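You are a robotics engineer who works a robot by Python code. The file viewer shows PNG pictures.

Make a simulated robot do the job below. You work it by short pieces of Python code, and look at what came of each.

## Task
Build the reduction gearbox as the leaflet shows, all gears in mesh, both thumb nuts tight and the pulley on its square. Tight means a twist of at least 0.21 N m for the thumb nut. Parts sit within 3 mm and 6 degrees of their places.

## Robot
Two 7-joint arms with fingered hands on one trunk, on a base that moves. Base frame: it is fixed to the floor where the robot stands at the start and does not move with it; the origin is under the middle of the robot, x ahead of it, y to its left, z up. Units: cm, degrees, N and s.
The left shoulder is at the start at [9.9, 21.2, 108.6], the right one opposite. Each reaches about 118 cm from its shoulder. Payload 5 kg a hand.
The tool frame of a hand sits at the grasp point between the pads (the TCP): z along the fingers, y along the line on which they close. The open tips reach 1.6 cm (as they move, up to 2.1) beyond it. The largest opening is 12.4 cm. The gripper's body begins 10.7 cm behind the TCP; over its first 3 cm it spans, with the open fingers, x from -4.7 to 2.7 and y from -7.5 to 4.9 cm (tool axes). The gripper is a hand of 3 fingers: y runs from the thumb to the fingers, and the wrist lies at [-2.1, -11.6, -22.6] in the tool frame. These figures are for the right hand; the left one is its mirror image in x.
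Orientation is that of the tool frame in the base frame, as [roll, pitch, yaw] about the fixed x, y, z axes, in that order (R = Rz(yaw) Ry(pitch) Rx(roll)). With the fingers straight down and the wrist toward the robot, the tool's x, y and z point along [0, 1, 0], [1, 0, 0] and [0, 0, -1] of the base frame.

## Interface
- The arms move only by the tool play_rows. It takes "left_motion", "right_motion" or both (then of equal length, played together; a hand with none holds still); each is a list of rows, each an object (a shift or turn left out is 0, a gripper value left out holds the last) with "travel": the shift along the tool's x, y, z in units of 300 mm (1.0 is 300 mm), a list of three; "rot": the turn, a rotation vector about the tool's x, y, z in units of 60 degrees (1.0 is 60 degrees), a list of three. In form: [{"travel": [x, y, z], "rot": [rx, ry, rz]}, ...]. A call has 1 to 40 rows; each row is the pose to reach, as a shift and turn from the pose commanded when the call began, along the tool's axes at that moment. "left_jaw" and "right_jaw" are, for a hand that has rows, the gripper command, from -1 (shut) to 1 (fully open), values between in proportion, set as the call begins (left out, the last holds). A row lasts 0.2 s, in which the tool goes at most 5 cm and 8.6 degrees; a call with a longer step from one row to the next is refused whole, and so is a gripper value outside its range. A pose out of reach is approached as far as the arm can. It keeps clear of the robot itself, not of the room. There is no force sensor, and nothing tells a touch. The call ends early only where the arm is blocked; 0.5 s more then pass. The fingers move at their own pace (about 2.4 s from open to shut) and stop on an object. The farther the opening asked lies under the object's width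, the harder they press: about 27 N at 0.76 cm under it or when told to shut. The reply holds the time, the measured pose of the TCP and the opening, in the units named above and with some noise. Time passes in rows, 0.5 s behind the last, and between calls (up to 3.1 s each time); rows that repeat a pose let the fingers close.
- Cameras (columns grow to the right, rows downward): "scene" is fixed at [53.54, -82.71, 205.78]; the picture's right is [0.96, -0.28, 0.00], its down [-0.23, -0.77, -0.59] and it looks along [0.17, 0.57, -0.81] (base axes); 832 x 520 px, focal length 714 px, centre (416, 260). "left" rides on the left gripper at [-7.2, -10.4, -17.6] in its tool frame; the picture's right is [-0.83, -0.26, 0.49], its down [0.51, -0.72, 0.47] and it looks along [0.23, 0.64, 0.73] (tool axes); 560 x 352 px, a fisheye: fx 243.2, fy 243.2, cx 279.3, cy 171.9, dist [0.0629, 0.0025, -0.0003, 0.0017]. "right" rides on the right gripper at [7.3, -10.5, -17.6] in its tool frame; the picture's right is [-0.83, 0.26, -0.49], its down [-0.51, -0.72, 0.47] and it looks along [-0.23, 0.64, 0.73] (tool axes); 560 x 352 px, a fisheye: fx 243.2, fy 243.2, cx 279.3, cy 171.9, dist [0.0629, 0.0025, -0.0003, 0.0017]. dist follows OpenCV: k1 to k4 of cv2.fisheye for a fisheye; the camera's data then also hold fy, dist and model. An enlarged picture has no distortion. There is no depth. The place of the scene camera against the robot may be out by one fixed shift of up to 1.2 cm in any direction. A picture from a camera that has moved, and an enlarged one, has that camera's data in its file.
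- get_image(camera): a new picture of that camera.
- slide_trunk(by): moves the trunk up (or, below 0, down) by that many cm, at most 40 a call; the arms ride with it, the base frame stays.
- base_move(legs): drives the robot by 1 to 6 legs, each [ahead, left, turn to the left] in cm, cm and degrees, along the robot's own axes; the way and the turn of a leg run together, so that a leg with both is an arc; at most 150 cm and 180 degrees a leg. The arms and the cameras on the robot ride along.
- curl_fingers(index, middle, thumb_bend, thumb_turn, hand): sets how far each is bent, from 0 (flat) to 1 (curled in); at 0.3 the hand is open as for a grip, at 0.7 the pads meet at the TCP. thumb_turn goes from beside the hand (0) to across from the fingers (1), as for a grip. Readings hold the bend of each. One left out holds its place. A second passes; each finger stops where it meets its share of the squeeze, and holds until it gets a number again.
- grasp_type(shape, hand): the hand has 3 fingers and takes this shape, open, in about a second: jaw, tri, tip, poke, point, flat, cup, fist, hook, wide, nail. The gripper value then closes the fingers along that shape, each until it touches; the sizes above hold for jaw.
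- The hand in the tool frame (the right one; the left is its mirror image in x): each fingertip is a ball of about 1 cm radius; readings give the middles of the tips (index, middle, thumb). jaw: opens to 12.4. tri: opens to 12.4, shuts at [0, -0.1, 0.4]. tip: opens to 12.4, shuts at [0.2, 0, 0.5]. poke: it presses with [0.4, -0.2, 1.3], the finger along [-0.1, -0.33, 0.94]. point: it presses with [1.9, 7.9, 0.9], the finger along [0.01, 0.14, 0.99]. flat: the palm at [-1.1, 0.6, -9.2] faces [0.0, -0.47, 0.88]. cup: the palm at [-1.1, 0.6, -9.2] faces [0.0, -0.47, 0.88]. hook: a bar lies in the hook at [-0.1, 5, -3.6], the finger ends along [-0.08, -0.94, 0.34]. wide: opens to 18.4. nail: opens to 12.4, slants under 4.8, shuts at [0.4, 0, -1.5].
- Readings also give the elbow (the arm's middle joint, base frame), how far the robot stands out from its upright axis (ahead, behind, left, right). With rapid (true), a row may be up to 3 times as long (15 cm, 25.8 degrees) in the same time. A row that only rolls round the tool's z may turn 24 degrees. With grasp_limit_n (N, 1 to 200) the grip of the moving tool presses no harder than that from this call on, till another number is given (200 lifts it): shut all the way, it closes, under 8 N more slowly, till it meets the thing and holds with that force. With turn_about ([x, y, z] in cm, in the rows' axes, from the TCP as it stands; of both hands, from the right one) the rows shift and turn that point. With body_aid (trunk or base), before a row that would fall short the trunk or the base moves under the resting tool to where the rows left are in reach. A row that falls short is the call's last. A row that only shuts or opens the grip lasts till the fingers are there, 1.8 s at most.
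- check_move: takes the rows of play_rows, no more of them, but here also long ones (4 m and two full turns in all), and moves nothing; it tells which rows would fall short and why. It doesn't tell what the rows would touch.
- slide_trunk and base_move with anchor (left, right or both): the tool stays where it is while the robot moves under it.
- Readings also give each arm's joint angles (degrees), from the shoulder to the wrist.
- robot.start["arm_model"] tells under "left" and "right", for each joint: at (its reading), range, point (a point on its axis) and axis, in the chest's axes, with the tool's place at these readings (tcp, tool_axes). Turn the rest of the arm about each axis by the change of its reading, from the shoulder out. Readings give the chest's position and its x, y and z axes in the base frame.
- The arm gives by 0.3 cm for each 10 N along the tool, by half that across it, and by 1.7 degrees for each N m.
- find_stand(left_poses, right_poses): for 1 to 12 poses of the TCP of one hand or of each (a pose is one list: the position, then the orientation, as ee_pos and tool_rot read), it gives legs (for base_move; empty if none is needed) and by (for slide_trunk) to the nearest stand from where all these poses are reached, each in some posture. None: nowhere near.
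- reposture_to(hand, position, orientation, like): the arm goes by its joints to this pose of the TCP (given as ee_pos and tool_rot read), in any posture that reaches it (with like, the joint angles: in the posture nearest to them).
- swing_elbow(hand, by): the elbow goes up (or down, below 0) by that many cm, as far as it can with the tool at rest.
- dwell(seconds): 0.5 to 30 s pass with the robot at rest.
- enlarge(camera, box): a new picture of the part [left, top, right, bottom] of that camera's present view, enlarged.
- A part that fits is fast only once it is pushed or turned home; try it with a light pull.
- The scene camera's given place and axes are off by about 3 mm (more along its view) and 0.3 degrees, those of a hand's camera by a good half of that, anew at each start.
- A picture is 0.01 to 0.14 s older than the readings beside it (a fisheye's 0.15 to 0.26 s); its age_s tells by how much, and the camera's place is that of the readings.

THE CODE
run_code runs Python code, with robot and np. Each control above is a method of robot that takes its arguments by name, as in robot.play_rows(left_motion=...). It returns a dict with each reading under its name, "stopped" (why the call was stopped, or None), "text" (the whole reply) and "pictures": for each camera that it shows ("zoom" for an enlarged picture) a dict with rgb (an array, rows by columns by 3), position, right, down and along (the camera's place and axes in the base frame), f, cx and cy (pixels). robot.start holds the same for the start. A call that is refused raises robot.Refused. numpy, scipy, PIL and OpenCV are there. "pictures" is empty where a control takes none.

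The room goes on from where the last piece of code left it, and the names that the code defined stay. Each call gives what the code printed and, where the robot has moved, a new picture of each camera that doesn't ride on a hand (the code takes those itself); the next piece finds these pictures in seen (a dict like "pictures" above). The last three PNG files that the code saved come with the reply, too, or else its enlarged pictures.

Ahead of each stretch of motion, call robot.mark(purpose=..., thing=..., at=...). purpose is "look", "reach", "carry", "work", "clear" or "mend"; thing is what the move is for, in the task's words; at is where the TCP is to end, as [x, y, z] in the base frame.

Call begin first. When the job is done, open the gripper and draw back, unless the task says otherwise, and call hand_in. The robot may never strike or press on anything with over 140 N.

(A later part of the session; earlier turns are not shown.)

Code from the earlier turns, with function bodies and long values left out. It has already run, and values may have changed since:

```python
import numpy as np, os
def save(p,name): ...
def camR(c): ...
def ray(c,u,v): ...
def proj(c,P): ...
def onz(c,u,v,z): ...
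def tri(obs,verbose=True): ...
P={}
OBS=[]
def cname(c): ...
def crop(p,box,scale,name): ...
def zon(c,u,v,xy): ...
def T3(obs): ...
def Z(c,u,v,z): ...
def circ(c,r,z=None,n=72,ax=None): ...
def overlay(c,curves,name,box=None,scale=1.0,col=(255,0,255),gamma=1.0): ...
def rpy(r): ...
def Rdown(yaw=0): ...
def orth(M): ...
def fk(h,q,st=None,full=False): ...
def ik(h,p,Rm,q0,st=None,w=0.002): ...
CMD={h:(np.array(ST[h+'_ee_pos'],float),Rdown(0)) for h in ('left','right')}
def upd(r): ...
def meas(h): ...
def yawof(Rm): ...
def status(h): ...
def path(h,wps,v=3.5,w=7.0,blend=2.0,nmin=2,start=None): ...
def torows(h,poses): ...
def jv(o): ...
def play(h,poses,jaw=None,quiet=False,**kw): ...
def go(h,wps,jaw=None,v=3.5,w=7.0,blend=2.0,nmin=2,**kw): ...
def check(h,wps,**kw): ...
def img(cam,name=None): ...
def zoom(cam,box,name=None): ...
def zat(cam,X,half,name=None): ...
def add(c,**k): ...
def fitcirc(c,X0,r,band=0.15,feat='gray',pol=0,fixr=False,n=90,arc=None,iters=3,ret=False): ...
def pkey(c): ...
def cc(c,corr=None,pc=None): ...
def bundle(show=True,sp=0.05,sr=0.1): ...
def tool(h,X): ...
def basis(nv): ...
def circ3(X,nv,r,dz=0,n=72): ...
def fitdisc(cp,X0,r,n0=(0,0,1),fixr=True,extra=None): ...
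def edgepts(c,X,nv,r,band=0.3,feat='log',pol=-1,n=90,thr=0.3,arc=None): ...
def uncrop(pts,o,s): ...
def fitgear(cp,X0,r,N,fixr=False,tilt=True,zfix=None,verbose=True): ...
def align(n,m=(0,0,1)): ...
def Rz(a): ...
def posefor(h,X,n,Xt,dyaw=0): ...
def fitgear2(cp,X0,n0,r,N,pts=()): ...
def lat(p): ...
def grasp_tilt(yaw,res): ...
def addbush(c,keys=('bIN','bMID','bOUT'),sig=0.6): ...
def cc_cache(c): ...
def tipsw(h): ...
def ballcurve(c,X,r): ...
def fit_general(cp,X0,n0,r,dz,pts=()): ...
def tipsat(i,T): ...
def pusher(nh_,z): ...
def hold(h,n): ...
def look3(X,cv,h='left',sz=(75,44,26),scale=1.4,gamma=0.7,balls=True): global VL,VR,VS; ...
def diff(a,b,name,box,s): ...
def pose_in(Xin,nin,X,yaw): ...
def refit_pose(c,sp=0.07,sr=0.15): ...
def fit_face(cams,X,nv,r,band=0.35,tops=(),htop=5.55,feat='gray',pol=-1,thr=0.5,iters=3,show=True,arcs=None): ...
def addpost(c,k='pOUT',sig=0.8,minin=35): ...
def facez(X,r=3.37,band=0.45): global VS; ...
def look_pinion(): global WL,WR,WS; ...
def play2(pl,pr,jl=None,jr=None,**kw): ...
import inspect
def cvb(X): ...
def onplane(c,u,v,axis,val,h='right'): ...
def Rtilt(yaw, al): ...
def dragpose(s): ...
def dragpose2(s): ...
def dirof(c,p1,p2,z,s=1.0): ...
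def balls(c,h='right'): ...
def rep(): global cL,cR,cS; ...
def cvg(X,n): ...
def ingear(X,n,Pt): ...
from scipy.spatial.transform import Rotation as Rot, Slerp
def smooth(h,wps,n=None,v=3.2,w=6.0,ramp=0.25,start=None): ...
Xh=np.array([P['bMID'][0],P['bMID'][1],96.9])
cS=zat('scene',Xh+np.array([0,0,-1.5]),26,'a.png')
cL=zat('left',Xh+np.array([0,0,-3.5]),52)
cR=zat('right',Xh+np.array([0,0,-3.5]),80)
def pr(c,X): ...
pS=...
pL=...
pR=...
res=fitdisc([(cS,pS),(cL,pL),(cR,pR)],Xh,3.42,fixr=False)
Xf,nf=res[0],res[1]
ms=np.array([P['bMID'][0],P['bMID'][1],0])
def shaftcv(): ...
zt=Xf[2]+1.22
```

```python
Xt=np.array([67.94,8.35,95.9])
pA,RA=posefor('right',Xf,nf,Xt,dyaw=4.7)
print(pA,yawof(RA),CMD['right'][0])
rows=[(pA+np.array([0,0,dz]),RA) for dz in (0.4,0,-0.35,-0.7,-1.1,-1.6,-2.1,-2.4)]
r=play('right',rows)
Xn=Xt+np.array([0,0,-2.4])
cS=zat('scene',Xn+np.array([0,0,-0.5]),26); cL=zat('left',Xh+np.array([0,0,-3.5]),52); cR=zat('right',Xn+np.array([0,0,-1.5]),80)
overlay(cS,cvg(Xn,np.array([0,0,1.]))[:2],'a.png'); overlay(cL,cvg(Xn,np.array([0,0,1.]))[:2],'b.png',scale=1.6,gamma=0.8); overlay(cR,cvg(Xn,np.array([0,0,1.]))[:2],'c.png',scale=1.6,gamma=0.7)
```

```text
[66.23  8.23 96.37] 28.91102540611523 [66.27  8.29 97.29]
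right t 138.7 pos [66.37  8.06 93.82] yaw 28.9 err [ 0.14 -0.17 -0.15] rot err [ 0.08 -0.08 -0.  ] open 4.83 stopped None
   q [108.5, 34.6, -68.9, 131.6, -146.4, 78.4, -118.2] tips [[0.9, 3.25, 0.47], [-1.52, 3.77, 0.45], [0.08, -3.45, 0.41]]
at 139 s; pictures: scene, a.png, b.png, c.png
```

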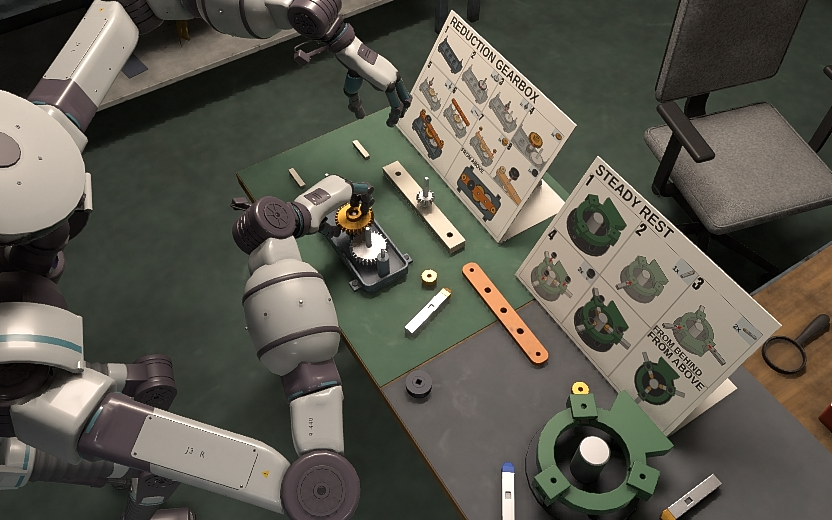

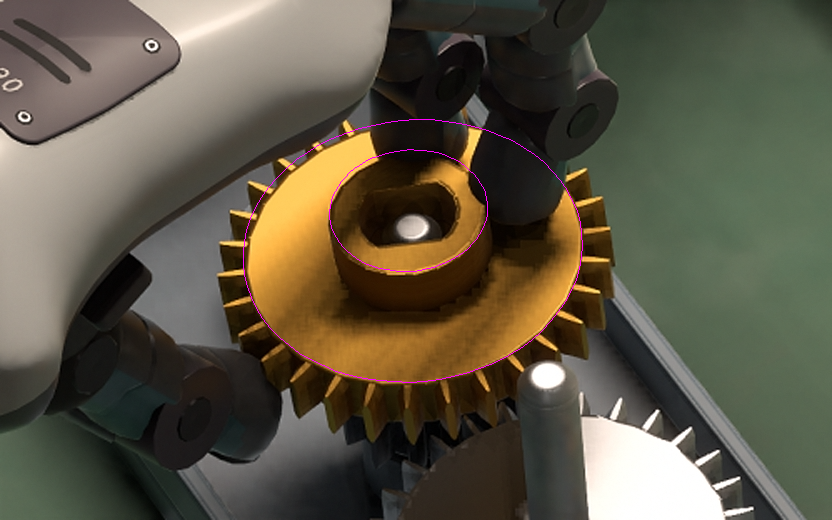

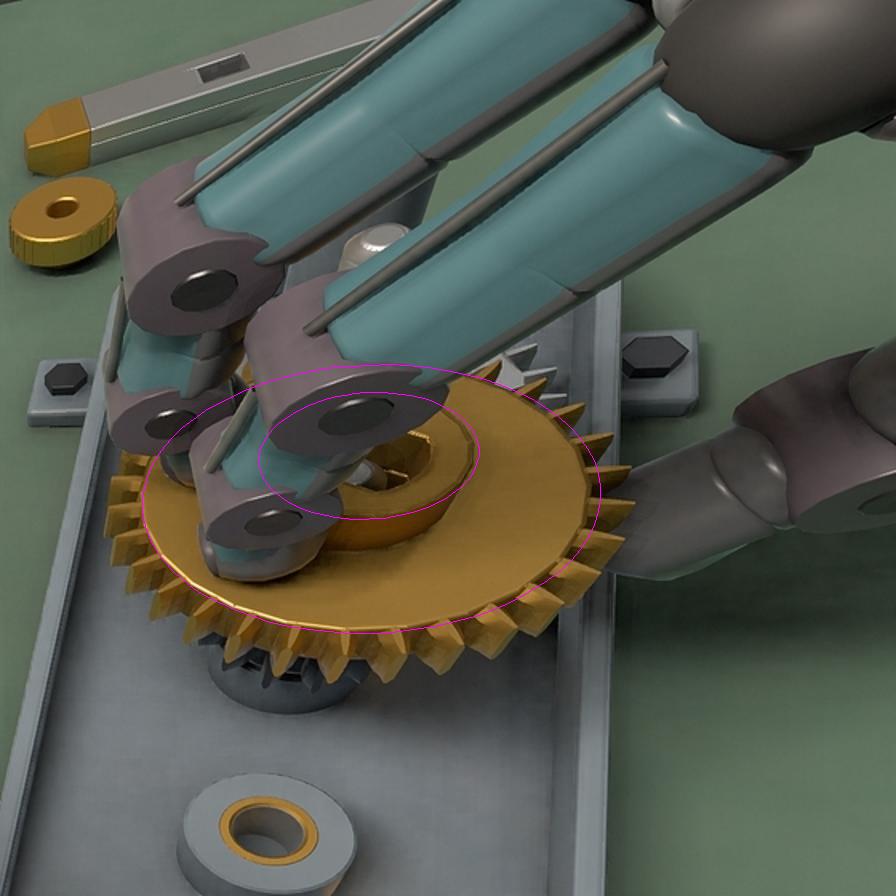

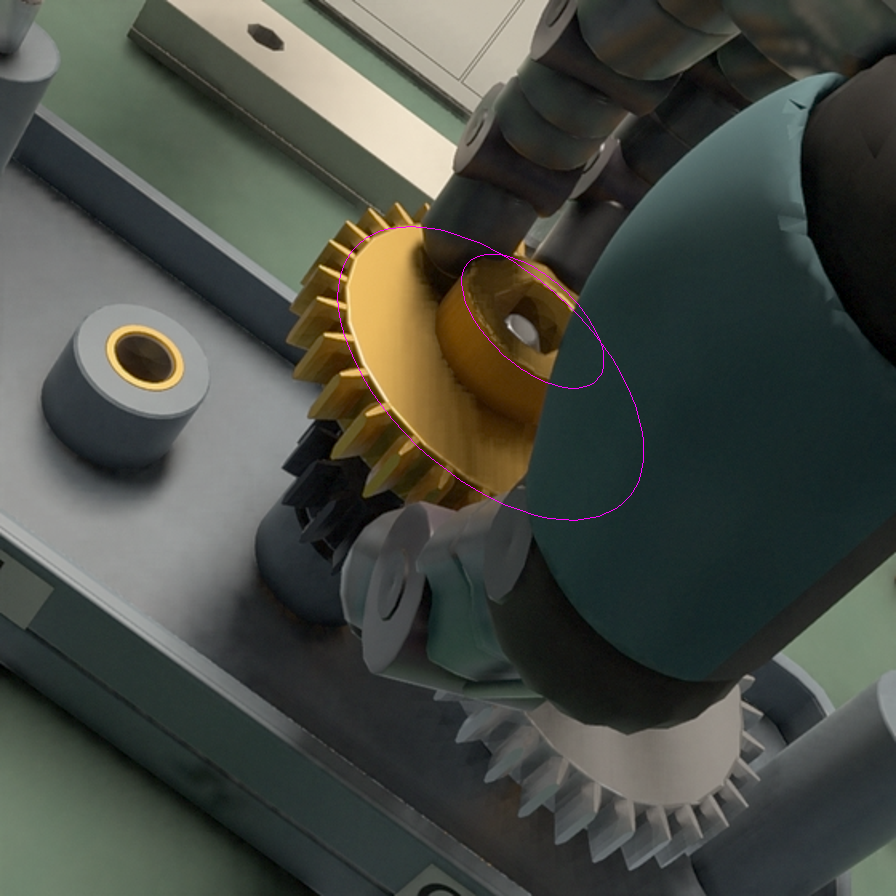

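```python
p,R=CMD['right']
rows=[(p+np.array([-0.02,0.02,dz]),R) for dz in (-0.25,-0.5,-0.75,-1.0)]
r=play('right',rows)
Xn=Xt+np.array([0,0,-3.4])
cS=zat('scene',Xn+np.array([0,0,-0.5]),26); cL=zat('left',Xh+np.array([0,0,-3.5]),52)
overlay(cS,cvg(Xn,np.array([0,0,1.]))[:2],'a.png'); overlay(cL,cvg(Xn,np.array([0,0,1.]))[:2],'b.png',scale=1.6,gamma=0.8)
```

```text
right t 140.0 pos [66.32  8.17 92.92] yaw 28.9 err [ 0.11 -0.08 -0.05] rot err [ 0.03  0.01 -0.  ] open 4.97 stopped None
   q [107.7, 34.7, -69.4, 131.6, -147.4, 77.9, -118.0] tips [[0.9, 3.25, 0.47], [-1.52, 3.77, 0.45], [0.01, -3.61, 0.32]]
at 140 s; pictures: scene, a.png, b.png
```

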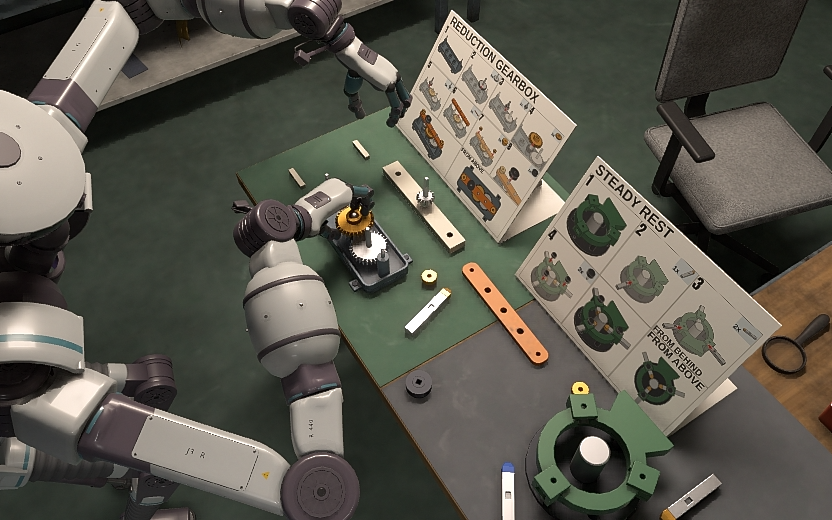

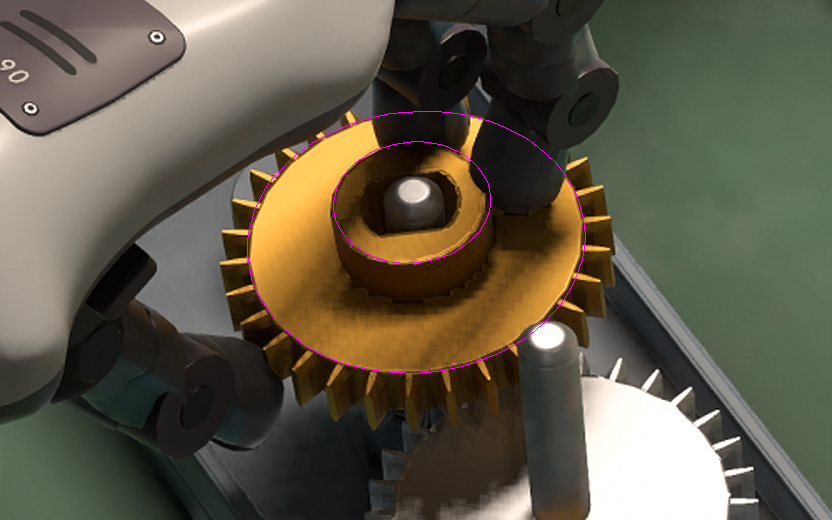

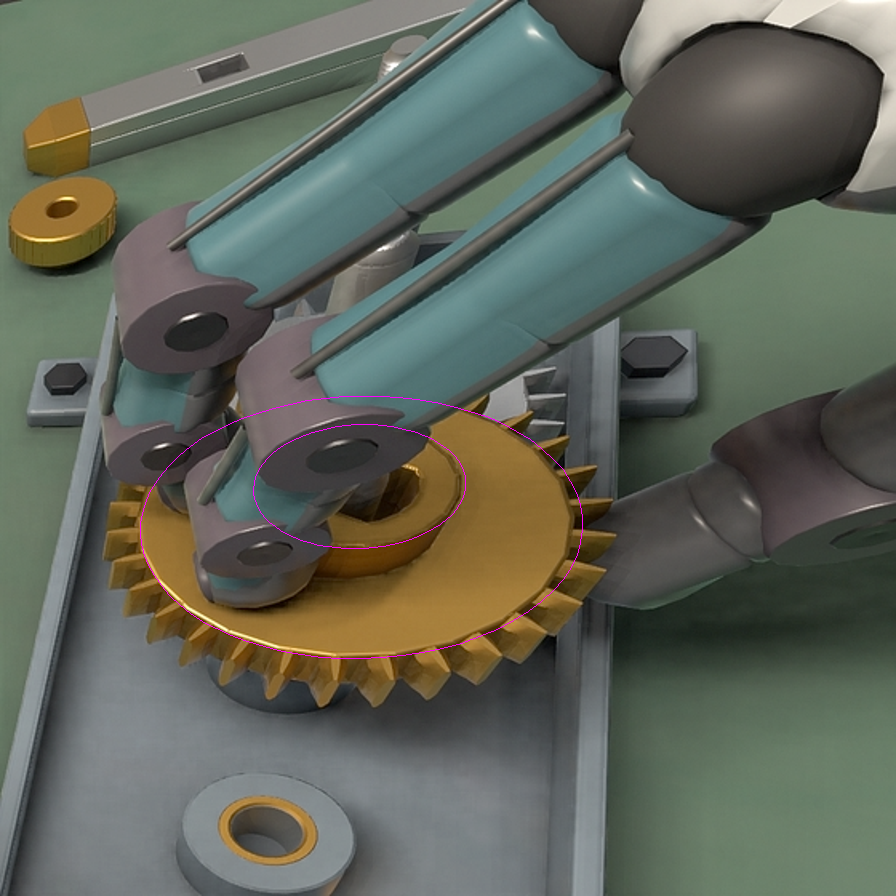

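```python
p,R=CMD['right']
rows=[(p+np.array([0,0,dz]),R) for dz in (-0.3,-0.55,-0.75)]
r=play('right',rows)
e=meas('right')[0]-CMD['right'][0]
if e[2]<0.2:
    robot.mark(purpose='clear',thing='brass gear',at=list((CMD['right'][0]+np.array([0,0,0.5])).round(1)))
    p,R=CMD['right']
    r=play('right',[(p+np.array([0,0,dz]),R) for dz in (0,0.1,0.25,0.4)],jaw=jv(6.7))
Xn=np.array([67.94,8.35,91.1])
cS=zat('scene',Xn+np.array([0,0,0.5]),26); cL=zat('left',Xh+np.array([0,0,-3.5]),52)
overlay(cS,cvg(Xn,np.array([0,0,1.]))[:2],'a.png'); overlay(cL,cvg(Xn,np.array([0,0,1.]))[:2],'b.png',scale=1.6,gamma=0.8)
```

```text
right t 141.2 pos [66.22  8.11 92.26] yaw 29.0 err [ 0.01 -0.14  0.04] rot err [ 0.17 -0.03  0.1 ] open 4.84 stopped None
   q [107.1, 34.8, -69.8, 131.6, -148.3, 77.5, -117.9] tips [[0.9, 3.25, 0.47], [-1.52, 3.77, 0.45], [-0.08, -3.37, 0.39]]
right t 143.4 pos [66.17  8.02 92.71] yaw 28.8 err [-0.04 -0.23  0.09] rot err [ 0.13 -0.16 -0.1 ] open 6.7 stopped None
   q [107.4, 34.9, -69.6, 131.9, -148.0, 77.8, -117.9] tips [[0.87, 4.28, 0.41], [-1.51, 4.36, 0.5], [-0.03, -4.39, 0.37]]
at 143 s; pictures: scene, a.png, b.png
```

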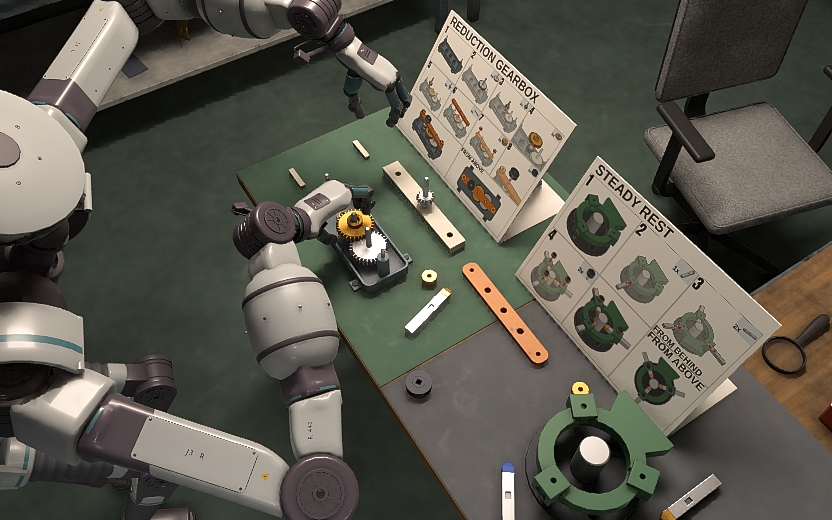

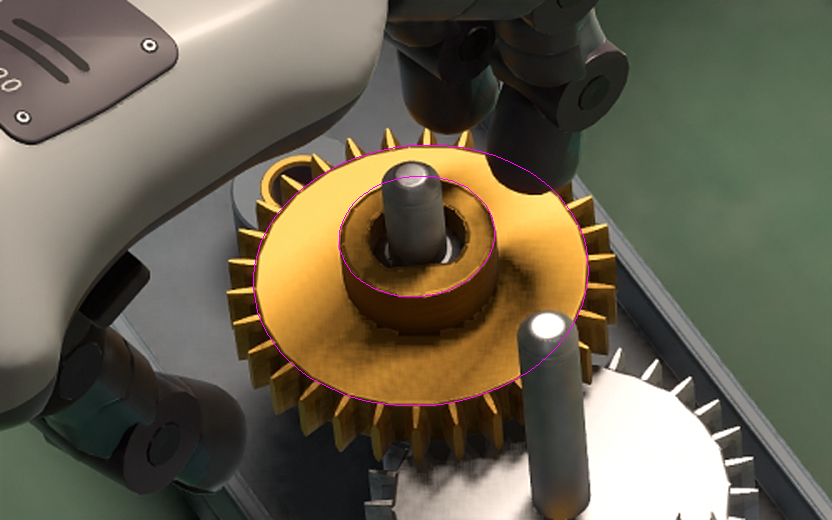

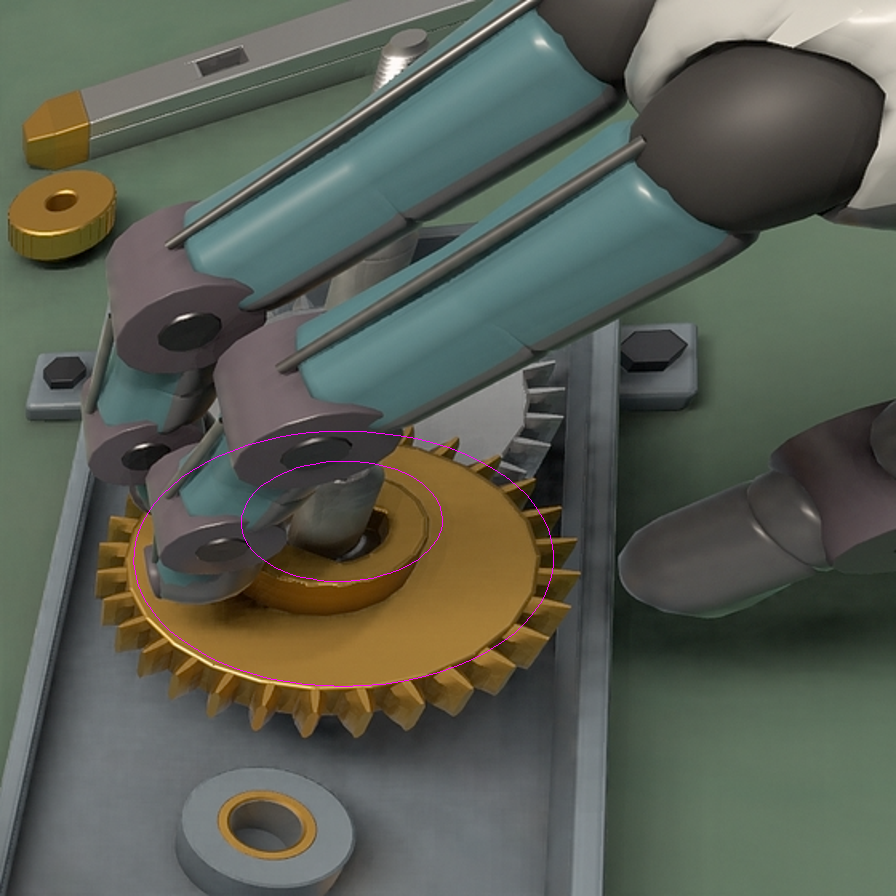

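```python
tS=[(350,139),(389,128),(428,127),(470,131),(314,154),(256,200),(238,229),(229,259),(228,290),(236,320),(250,350),(610,225),(615,256),(613,287),(600,315),(596,194)]
res=fitgear([(cS,tS)],np.array([67.94,8.35,91.1]),3.985,30,fixr=True,tilt=False,zfix=91.08); print(res)
Xp=np.array([84.03,11.9,90.15])
cS2=zat('scene',Xp+np.array([0,0,1.5]),22,'a.png'); cL2=zat('left',Xp+np.array([0,0,1.5]),35); cR2=zat('right',Xp+np.array([0,0,1.5]),30)
overlay(cL2,[],'b.png',scale=1.5,gamma=0.8); overlay(cR2,[],'c.png',scale=1.3,gamma=0.8)
```

```text
N 30 centre [67.96  8.37 91.08] tilt [0. 0.] phase 2.1 r 3.985 rms px 2.08
(array([67.96,  8.37, 91.08]), array([0., 0., 1.]), np.float64(2.1337259449751294), np.float64(3.985))
at 143 s; pictures: a.png, b.png, c.png
```

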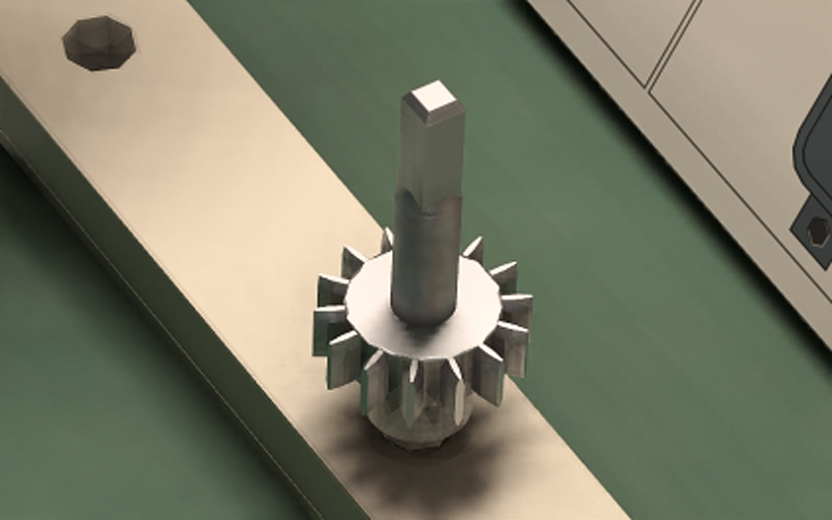

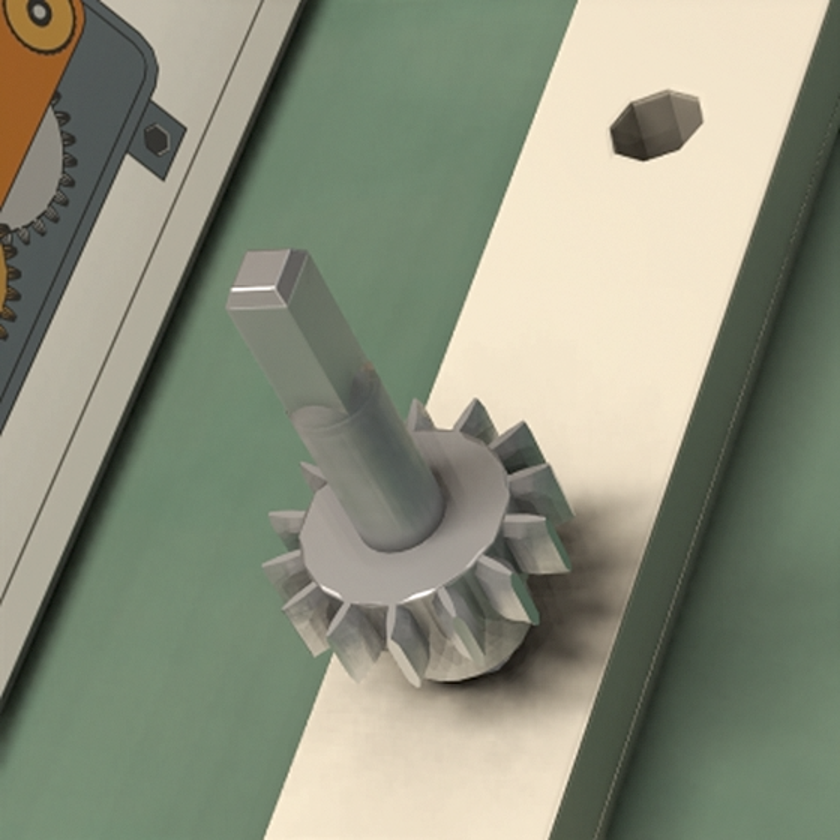

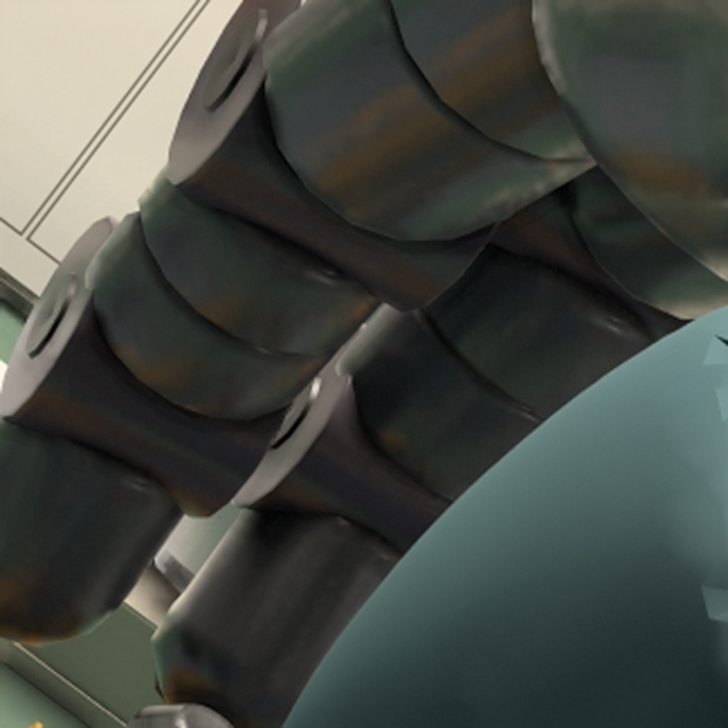

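```python
tS2=[(388,227),(344,246),(319,277),(314,310),(331,344),(366,371),(413,382),(460,378),(502,360),(527,331),(532,297),(515,263),(481,237)]
tL2=[(u/1.5,v/1.5) for u,v in [(415,398),(475,398),(524,421),(549,463),(544,516),(515,570),(455,617),(391,641),(328,638),(282,611),(262,567),(269,513),(300,462)]]
addbush(cL,keys=('bIN',)); add(cL,sOUT=(405/1.6,41/1.6),nut1=(59/1.6,200/1.6)); add(cL2,gSq=(267/1.5,270/1.5)); refit_pose(cL)
res=fitgear([(cS2,tS2),(cL2,tL2)],Xp,1.96,14); print(res)
print('top',T3([(cS2,433,96),(cL2,267/1.5,270/1.5)]))
Xpin,npin,ph_pin=res[0],res[1],res[2]
print('tooth bottom',zon(cS2,314,357,Z(cS2,314,310,Xpin[2])[:2]), zon(cS2,413,427,Z(cS2,413,382,Xpin[2])[:2]))
print('square dir',dirof(cS2,(428,111),(454,98),95.36),dirof(cS2,(412,93),(428,111),95.36))
```

```text
bIN off [0.11 0.13 0.  ] 0.842 89
pose left 4 corr [ 0.23 -0.14  0.02  0.24  0.05  0.32] res [-0.5  3.1 -2.1 -2.  -2.1  1.5 15.1 -2.1]
centre [84.1  11.96 90.39] tilt deg [1.76 2.81] r 1.96 rms 0.042 sd [0.03 0.02 0.03] [1.3  0.82]
N 14 centre [84.13 11.94 90.38] tilt [2.06 2.88] phase 15.7 r 1.971 rms px 2.30
(array([84.13, 11.94, 90.38]), array([0.04, 0.05, 1.  ]), np.float64(15.74891877241007), np.float64(1.9707909047428873))
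[84.26 12.14 95.53] [0.1 0.1]
top [84.26 12.14 95.53]
tooth bottom (np.float64(89.09722872637627), np.float64(0.0006638590303181058)) (np.float64(89.14767903477095), np.float64(0.012390997470150966))
square dir 17.11958813361207 106.50093089730362
at 143 s; pictures: none, as the robot has not moved
```

```python
print(OBS[-1][0:2] if not isinstance(OBS[-1],dict) else OBS[-1].keys()) if False else None
o=OBS.pop(); print([x for x in o if not isinstance(x,dict)])
refit_pose(cL)
res=fitgear([(cS2,tS2),(cL2,tL2)],Xp,1.96,14); print(res)
top=T3([(cS2,433,96),(cL2,267/1.5,270/1.5)])
Xpin,npin,ph_pin=res[0],res[1],res[2]
print('lean from top',np.degrees((top-Xpin)[:2]/(top-Xpin)[2]),(top-Xpin)[2])
print('tooth bottom',zon(cS2,314,357,Z(cS2,314,310,Xpin[2])[:2]), zon(cS2,413,427,Z(cS2,413,382,Xpin[2])[:2]))
```

```text
['gSq', 178.0, 180.0, 1.0]
pose left 3 corr [ 0.02 -0.04 -0.06  0.12  0.19  0.05] res [-0.3 -0.1  0.6 -1.1  0.   1.4]
centre [84.17 12.05 90.29] tilt deg [1.46 2.65] r 1.96 rms 0.020 sd [0.01 0.01 0.01] [0.34 0.32]
N 14 centre [84.17 12.03 90.29] tilt [2.27 2.89] phase 15.7 r 1.976 rms px 1.10
(array([84.17, 12.03, 90.29]), array([0.04, 0.05, 1.  ]), np.float64(15.719601619064912), np.float64(1.9755519222009588))
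[84.33 12.25 95.45] [0.05 0.05]
lean from top [1.78 2.37] 5.161269703875604
tooth bottom (np.float64(89.00134725453216), np.float64(0.0006644080741428587)) (np.float64(89.05183928779404), np.float64(0.01240124542978401))
at 143 s; pictures: none, as the robot has not moved
```

```python
def Ral(yaw,n):
    n=np.array(n,float); n/=np.linalg.norm(n); ax_=np.cross([0,0,1.],n); s=np.linalg.norm(ax_)
    Q=np.eye(3) if s<1e-9 else Rot.from_rotvec(ax_/s*np.arcsin(s)).as_matrix()
    return Q@Rdown(yaw)
nsh=(top-Xpin)/np.linalg.norm(top-Xpin)
Xmid=Xpin-0.63*nsh
RLg=Ral(2.9,nsh); pLg=Xmid-RLg@np.array([0.33,0.22,0.45])
print(pLg)
robot.mark(purpose='reach',thing='input shaft',at=list(pLg.round(2)))
pr_,Rr_=CMD['right']
N=16
rowsR=smooth('right',[(pr_+np.array([-0.1,0,3.0]),Rr_),(pr_+np.array([0.5,-1.5,6.8]),Rtilt(28,20)),(np.array([70.5,-6.5,100.5]),Rtilt(28,15))],n=11)
rowsR+= [rowsR[-1]]*(N-len(rowsR))
rowsL=smooth('left',[(np.array([81.5,19,100.0]),Rdown(-14)),(pLg+nsh*7.8+np.array([-0.2,0.8,0]),Ral(1,nsh)),(pLg+nsh*5,RLg),(pLg+nsh*2.3,RLg)],n=N)
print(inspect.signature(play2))
r=play2(rowsL,rowsR,jv(5.4),None)
cS=zat('scene',Xpin+np.array([0,0,1.5]),28); cL=zat('left',Xpin+np.array([0,0,1.5]),60); cR=zat('right',Xpin+np.array([0,0,1.5]),36)
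def cvp(X,n): return [circ3(X,n,1.97,0),circ3(X,n,1.38,0),circ3(X,n,0.35,5.16)]
overlay(cS,cvp(Xpin,nsh)+balls(cS,'left'),'a.png'); overlay(cL,cvp(Xpin,nsh)+balls(cL,'left'),'b.png',scale=1.4,gamma=0.8); overlay(cR,cvp(Xpin,nsh)+balls(cR,'left'),'c.png',scale=1.4,gamma=0.8)
print(tool('left',Xmid))
```

```text
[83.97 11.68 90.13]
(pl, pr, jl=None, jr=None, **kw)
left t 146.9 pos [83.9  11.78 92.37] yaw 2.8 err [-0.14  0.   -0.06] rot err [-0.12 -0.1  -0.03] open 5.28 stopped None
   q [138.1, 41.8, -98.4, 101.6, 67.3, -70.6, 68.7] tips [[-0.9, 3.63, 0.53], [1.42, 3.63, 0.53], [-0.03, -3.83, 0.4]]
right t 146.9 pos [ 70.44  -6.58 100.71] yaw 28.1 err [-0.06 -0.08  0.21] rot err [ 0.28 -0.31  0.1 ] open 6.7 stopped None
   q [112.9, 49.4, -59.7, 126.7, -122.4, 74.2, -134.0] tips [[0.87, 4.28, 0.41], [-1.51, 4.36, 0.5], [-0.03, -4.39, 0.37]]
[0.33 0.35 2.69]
at 147 s; pictures: scene, a.png, b.png, c.png
```

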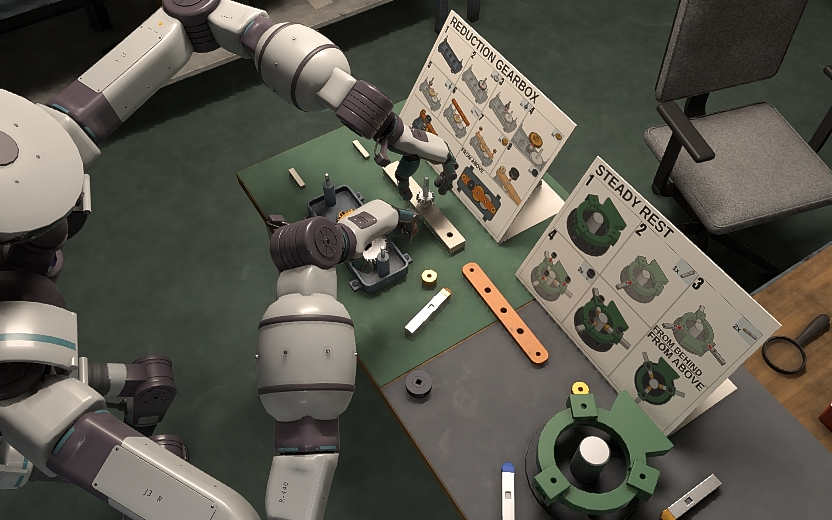

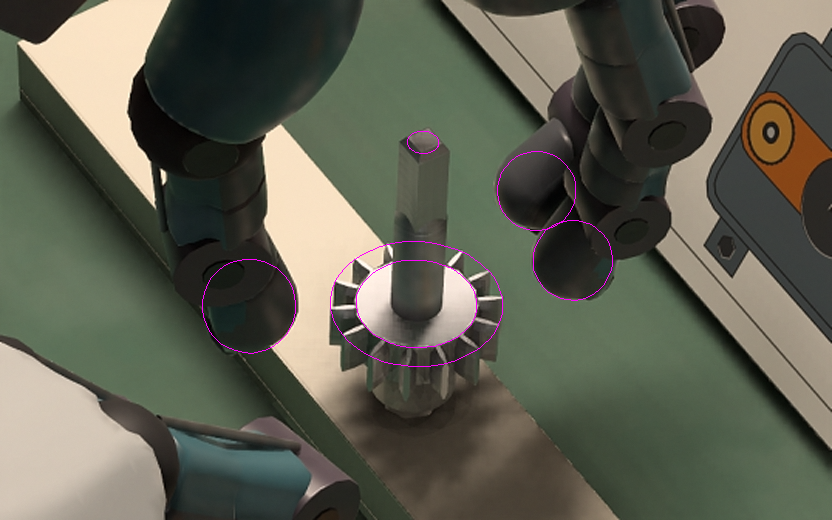

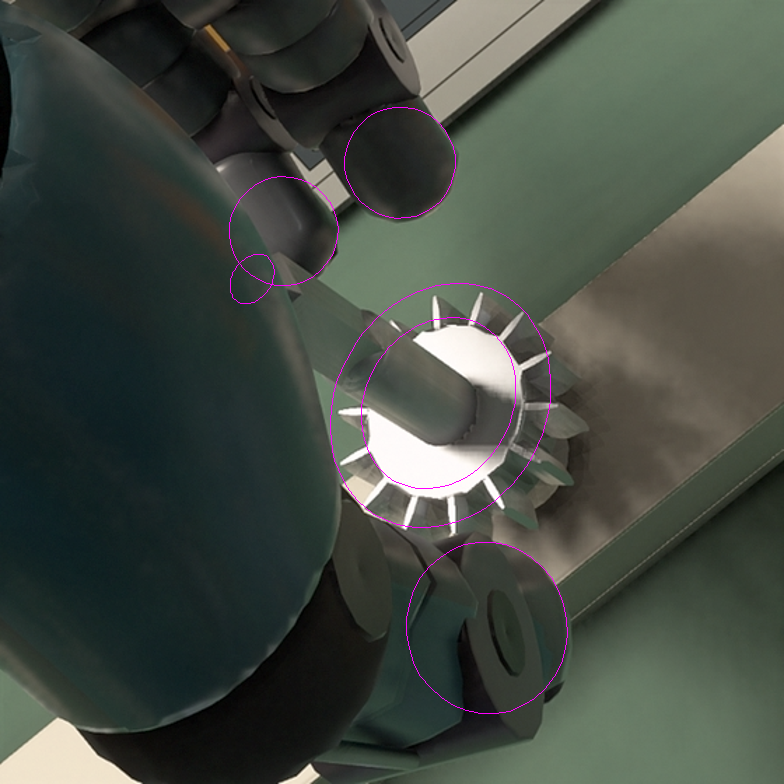

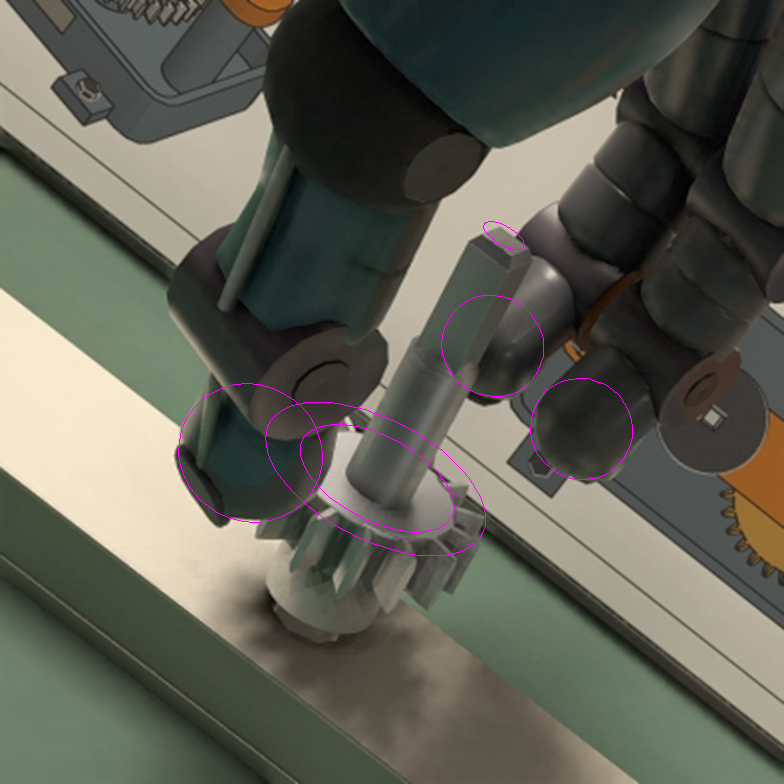

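```python
pLg2=pLg+np.array([0.05,0,0.02])
r=play('left',[(pLg2+nsh*dz,RLg) for dz in (1.5,0.7,0.2,0.0)],jaw=jv(4.6))
r=play('left',hold('left',5),jaw=jv(2.4),grasp_limit_n=22)
cS=zat('scene',Xpin+np.array([0,0,1.5]),28); cL=zat('left',Xpin+np.array([0,0,1.0]),60); cR=zat('right',Xpin+np.array([0,0,1.5]),36)
overlay(cS,cvp(Xpin,nsh),'a.png'); overlay(cL,cvp(Xpin,nsh),'b.png',scale=1.4,gamma=0.8); overlay(cR,cvp(Xpin,nsh),'c.png',scale=1.4,gamma=0.8)
print(tool('left',Xmid))
cL_before=zoom('left',[215,150,355,290])
```

```text
left t 148.1 pos [84.02 11.75 90.14] yaw 2.7 err [ 0.    0.07 -0.01] rot err [-0.12 -0.1  -0.13] open 4.47 stopped None
   q [137.5, 41.6, -99.8, 101.8, 66.0, -69.2, 69.9] tips [[-0.84, 3.36, 0.52], [1.47, 3.28, 0.49], [0.02, -3.28, 0.39]]
left t 150.2 pos [84.04 11.77 90.09] yaw 2.7 err [ 0.02  0.09 -0.06] rot err [-0.12 -0.1  -0.13] open 2.97 stopped None
   q [137.4, 41.6, -99.8, 101.8, 65.9, -69.1, 69.9] tips [[-0.8, 2.4, 0.49], [1.56, 2.52, 0.54], [-0.09, -2.58, 0.29]]
[0.25 0.14 0.41]
at 150 s; pictures: scene, a.png, b.png, c.png
```

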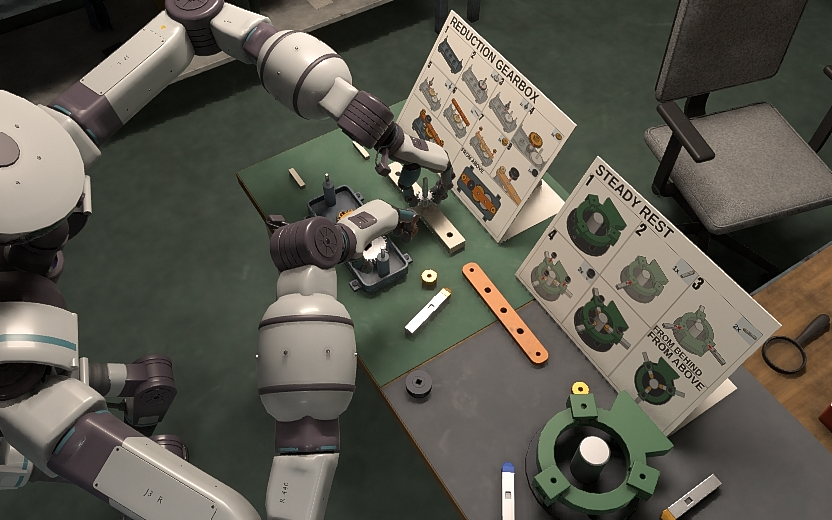

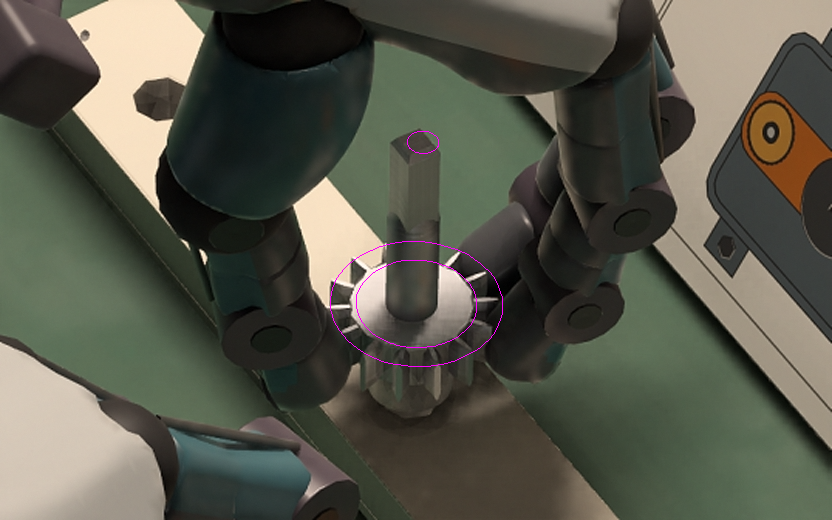

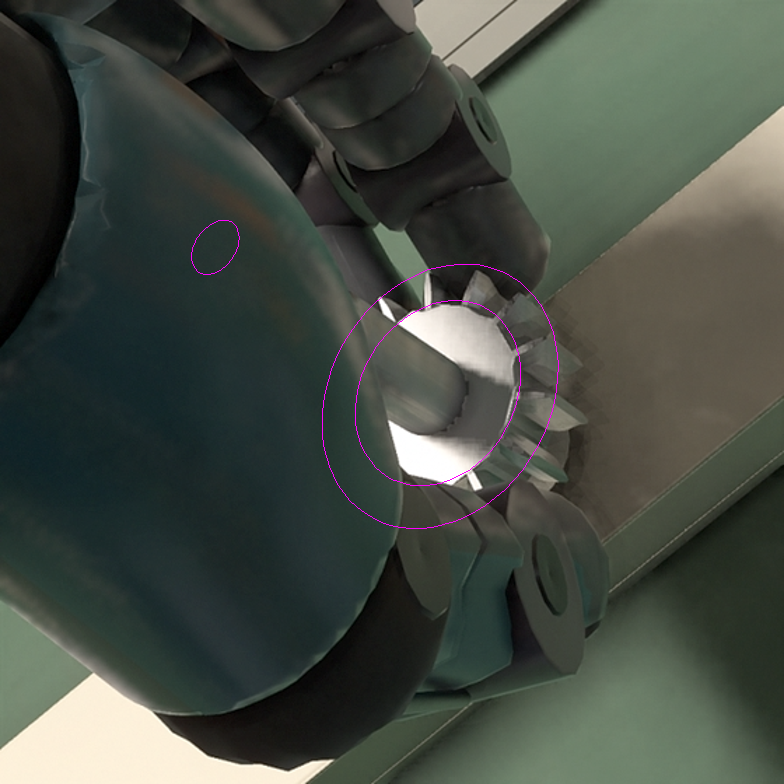

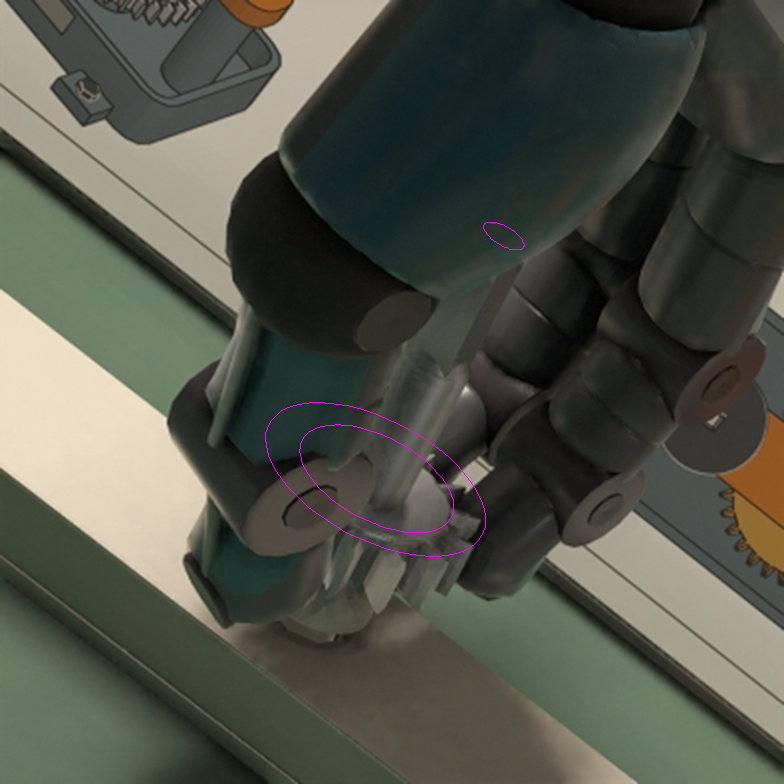

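```python
robot.mark(purpose='carry',thing='input shaft',at=[66.4,13.3,91.5])
p,R=CMD['left']
face_t=np.array([0.25,0.03,-0.2])
RLp=Rdown(20.0); Xhov=np.array([P['bIN'][0],P['bIN'][1],93.9]); pLh=Xhov-RLp@face_t
rows=[(p+nsh*dz,R) for dz in (0.3,0.9,1.7,2.6)]
rows+=smooth('left',[(p+np.array([-2.5,0.4,4.3]),Ral(5,(nsh+np.array([0,0,1]))/2)),(np.array([73,13.0,94.6]),Rdown(14)),(pLh,RLp)],start=rows[-1],v=3.0,ramp=0.2)
r=play('left',rows)
cS=zat('scene',Xhov+np.array([0,0,-0.5]),30); cL=zat('left',Xhov+np.array([0,0,-2.5]),70); cR=zat('right',Xhov+np.array([0,0,-1.5]),50)
up_=np.array([0,0,1.])
overlay(cS,cvp(Xhov,up_),'a.png'); overlay(cL,cvp(Xhov,up_),'b.png',scale=1.5,gamma=0.7); overlay(cR,cvp(Xhov,up_),'c.png',scale=1.5,gamma=0.7)
```

```text
left t 153.0 pos [66.63 13.58 93.56] yaw 20.0 err [ 0.15  0.2  -0.14] rot err [-0.12 -0.26  0.  ] open 2.96 stopped None
   q [143.3, 47.7, -99.4, 128.4, 64.6, -92.0, 100.2] tips [[-0.83, 2.38, 0.45], [1.51, 2.66, 0.47], [-0.04, -2.49, 0.31]]
at 153 s; pictures: scene, a.png, b.png, c.png
```

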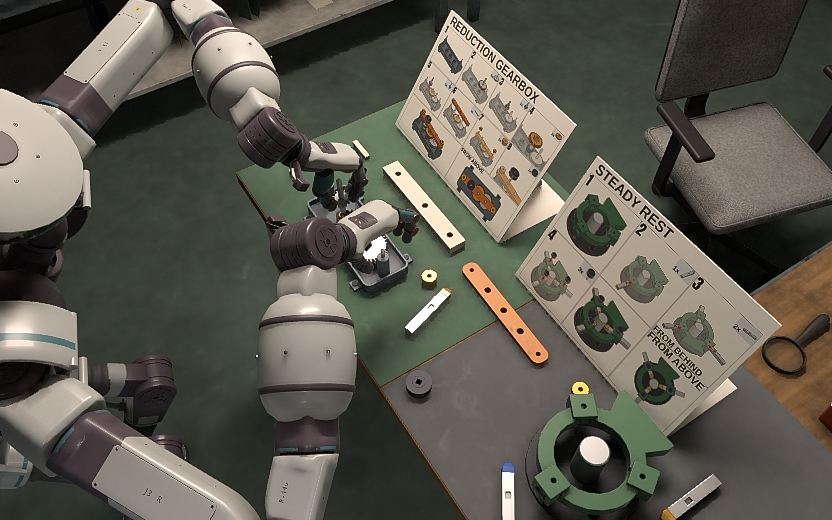

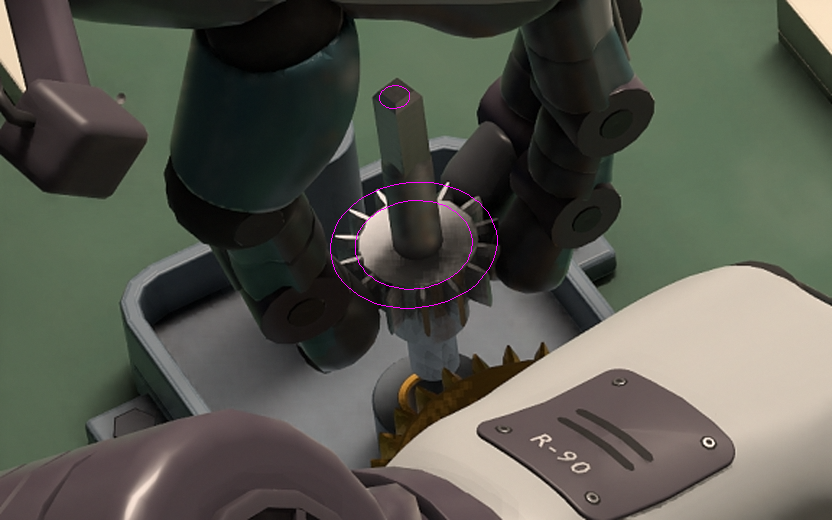

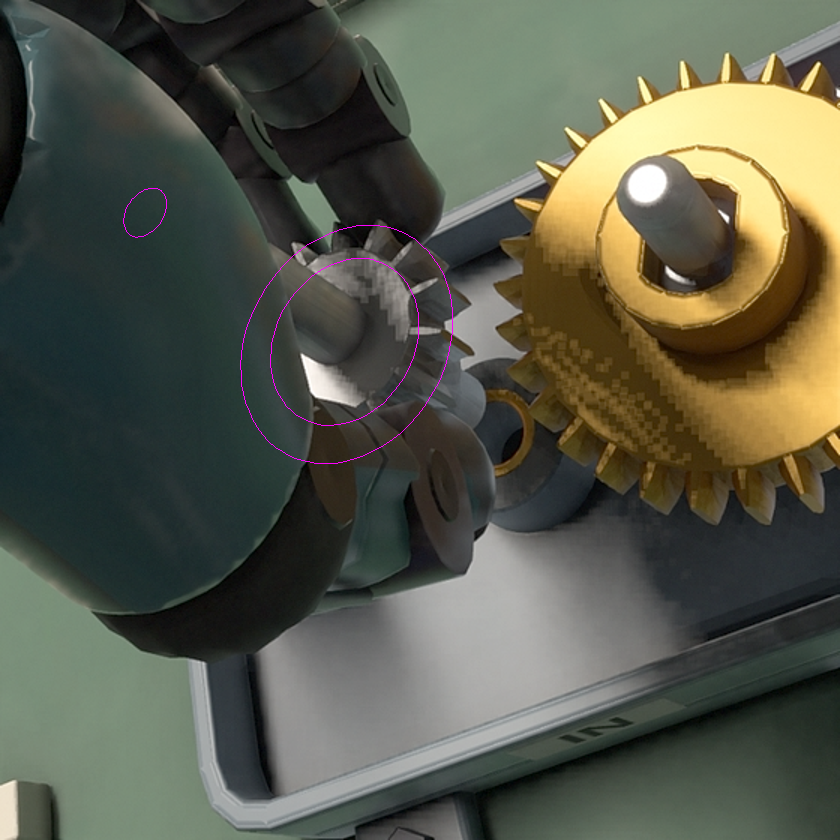

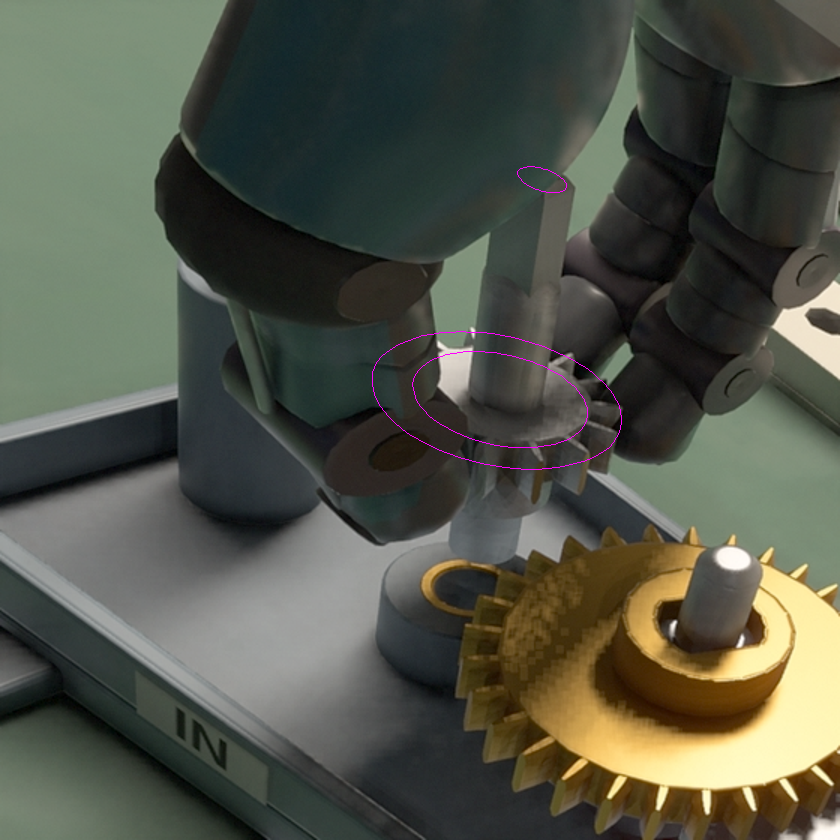

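```python
P['midTop']=np.array([67.95,8.37,94.23])
for c,s_,mt in ((cL,1.5,(647,185)),(cR,1.5,(733,558))):
    print(pr(cc(c),P['midTop'])*s_, pr(cc(c),P['bIN'])*s_)
cS1=zat('scene',[66.43,13.63,89.8],14); cL1=zat('left',[66.43,13.63,89.3],24); cR1=zat('right',[66.43,13.63,89.5],20)
def cvs(X,n): return [circ3(X,n,0.58,-4.6),circ3(X,n,0.58,-2.85),circ3(X,n,1.2,-2.8),circ(P['bIN'][:2],0.84,88.32),circ(P['bIN'][:2],0.62,88.32),circ(P['bIN'][:2],1.55,88.32)]
overlay(cS1,cvs(Xhov,up_),'a.png',gamma=0.7); overlay(cL1,cvs(Xhov,up_),'b.png',scale=1.3,gamma=0.6); overlay(cR1,cvs(Xhov,up_),'c.png',scale=1.3,gamma=0.6)
```

```text
[643.65 184.95] [490.2 433.8]
[733.8  557.85] [469.95 586.95]
at 153 s; pictures: a.png, b.png, c.png
```

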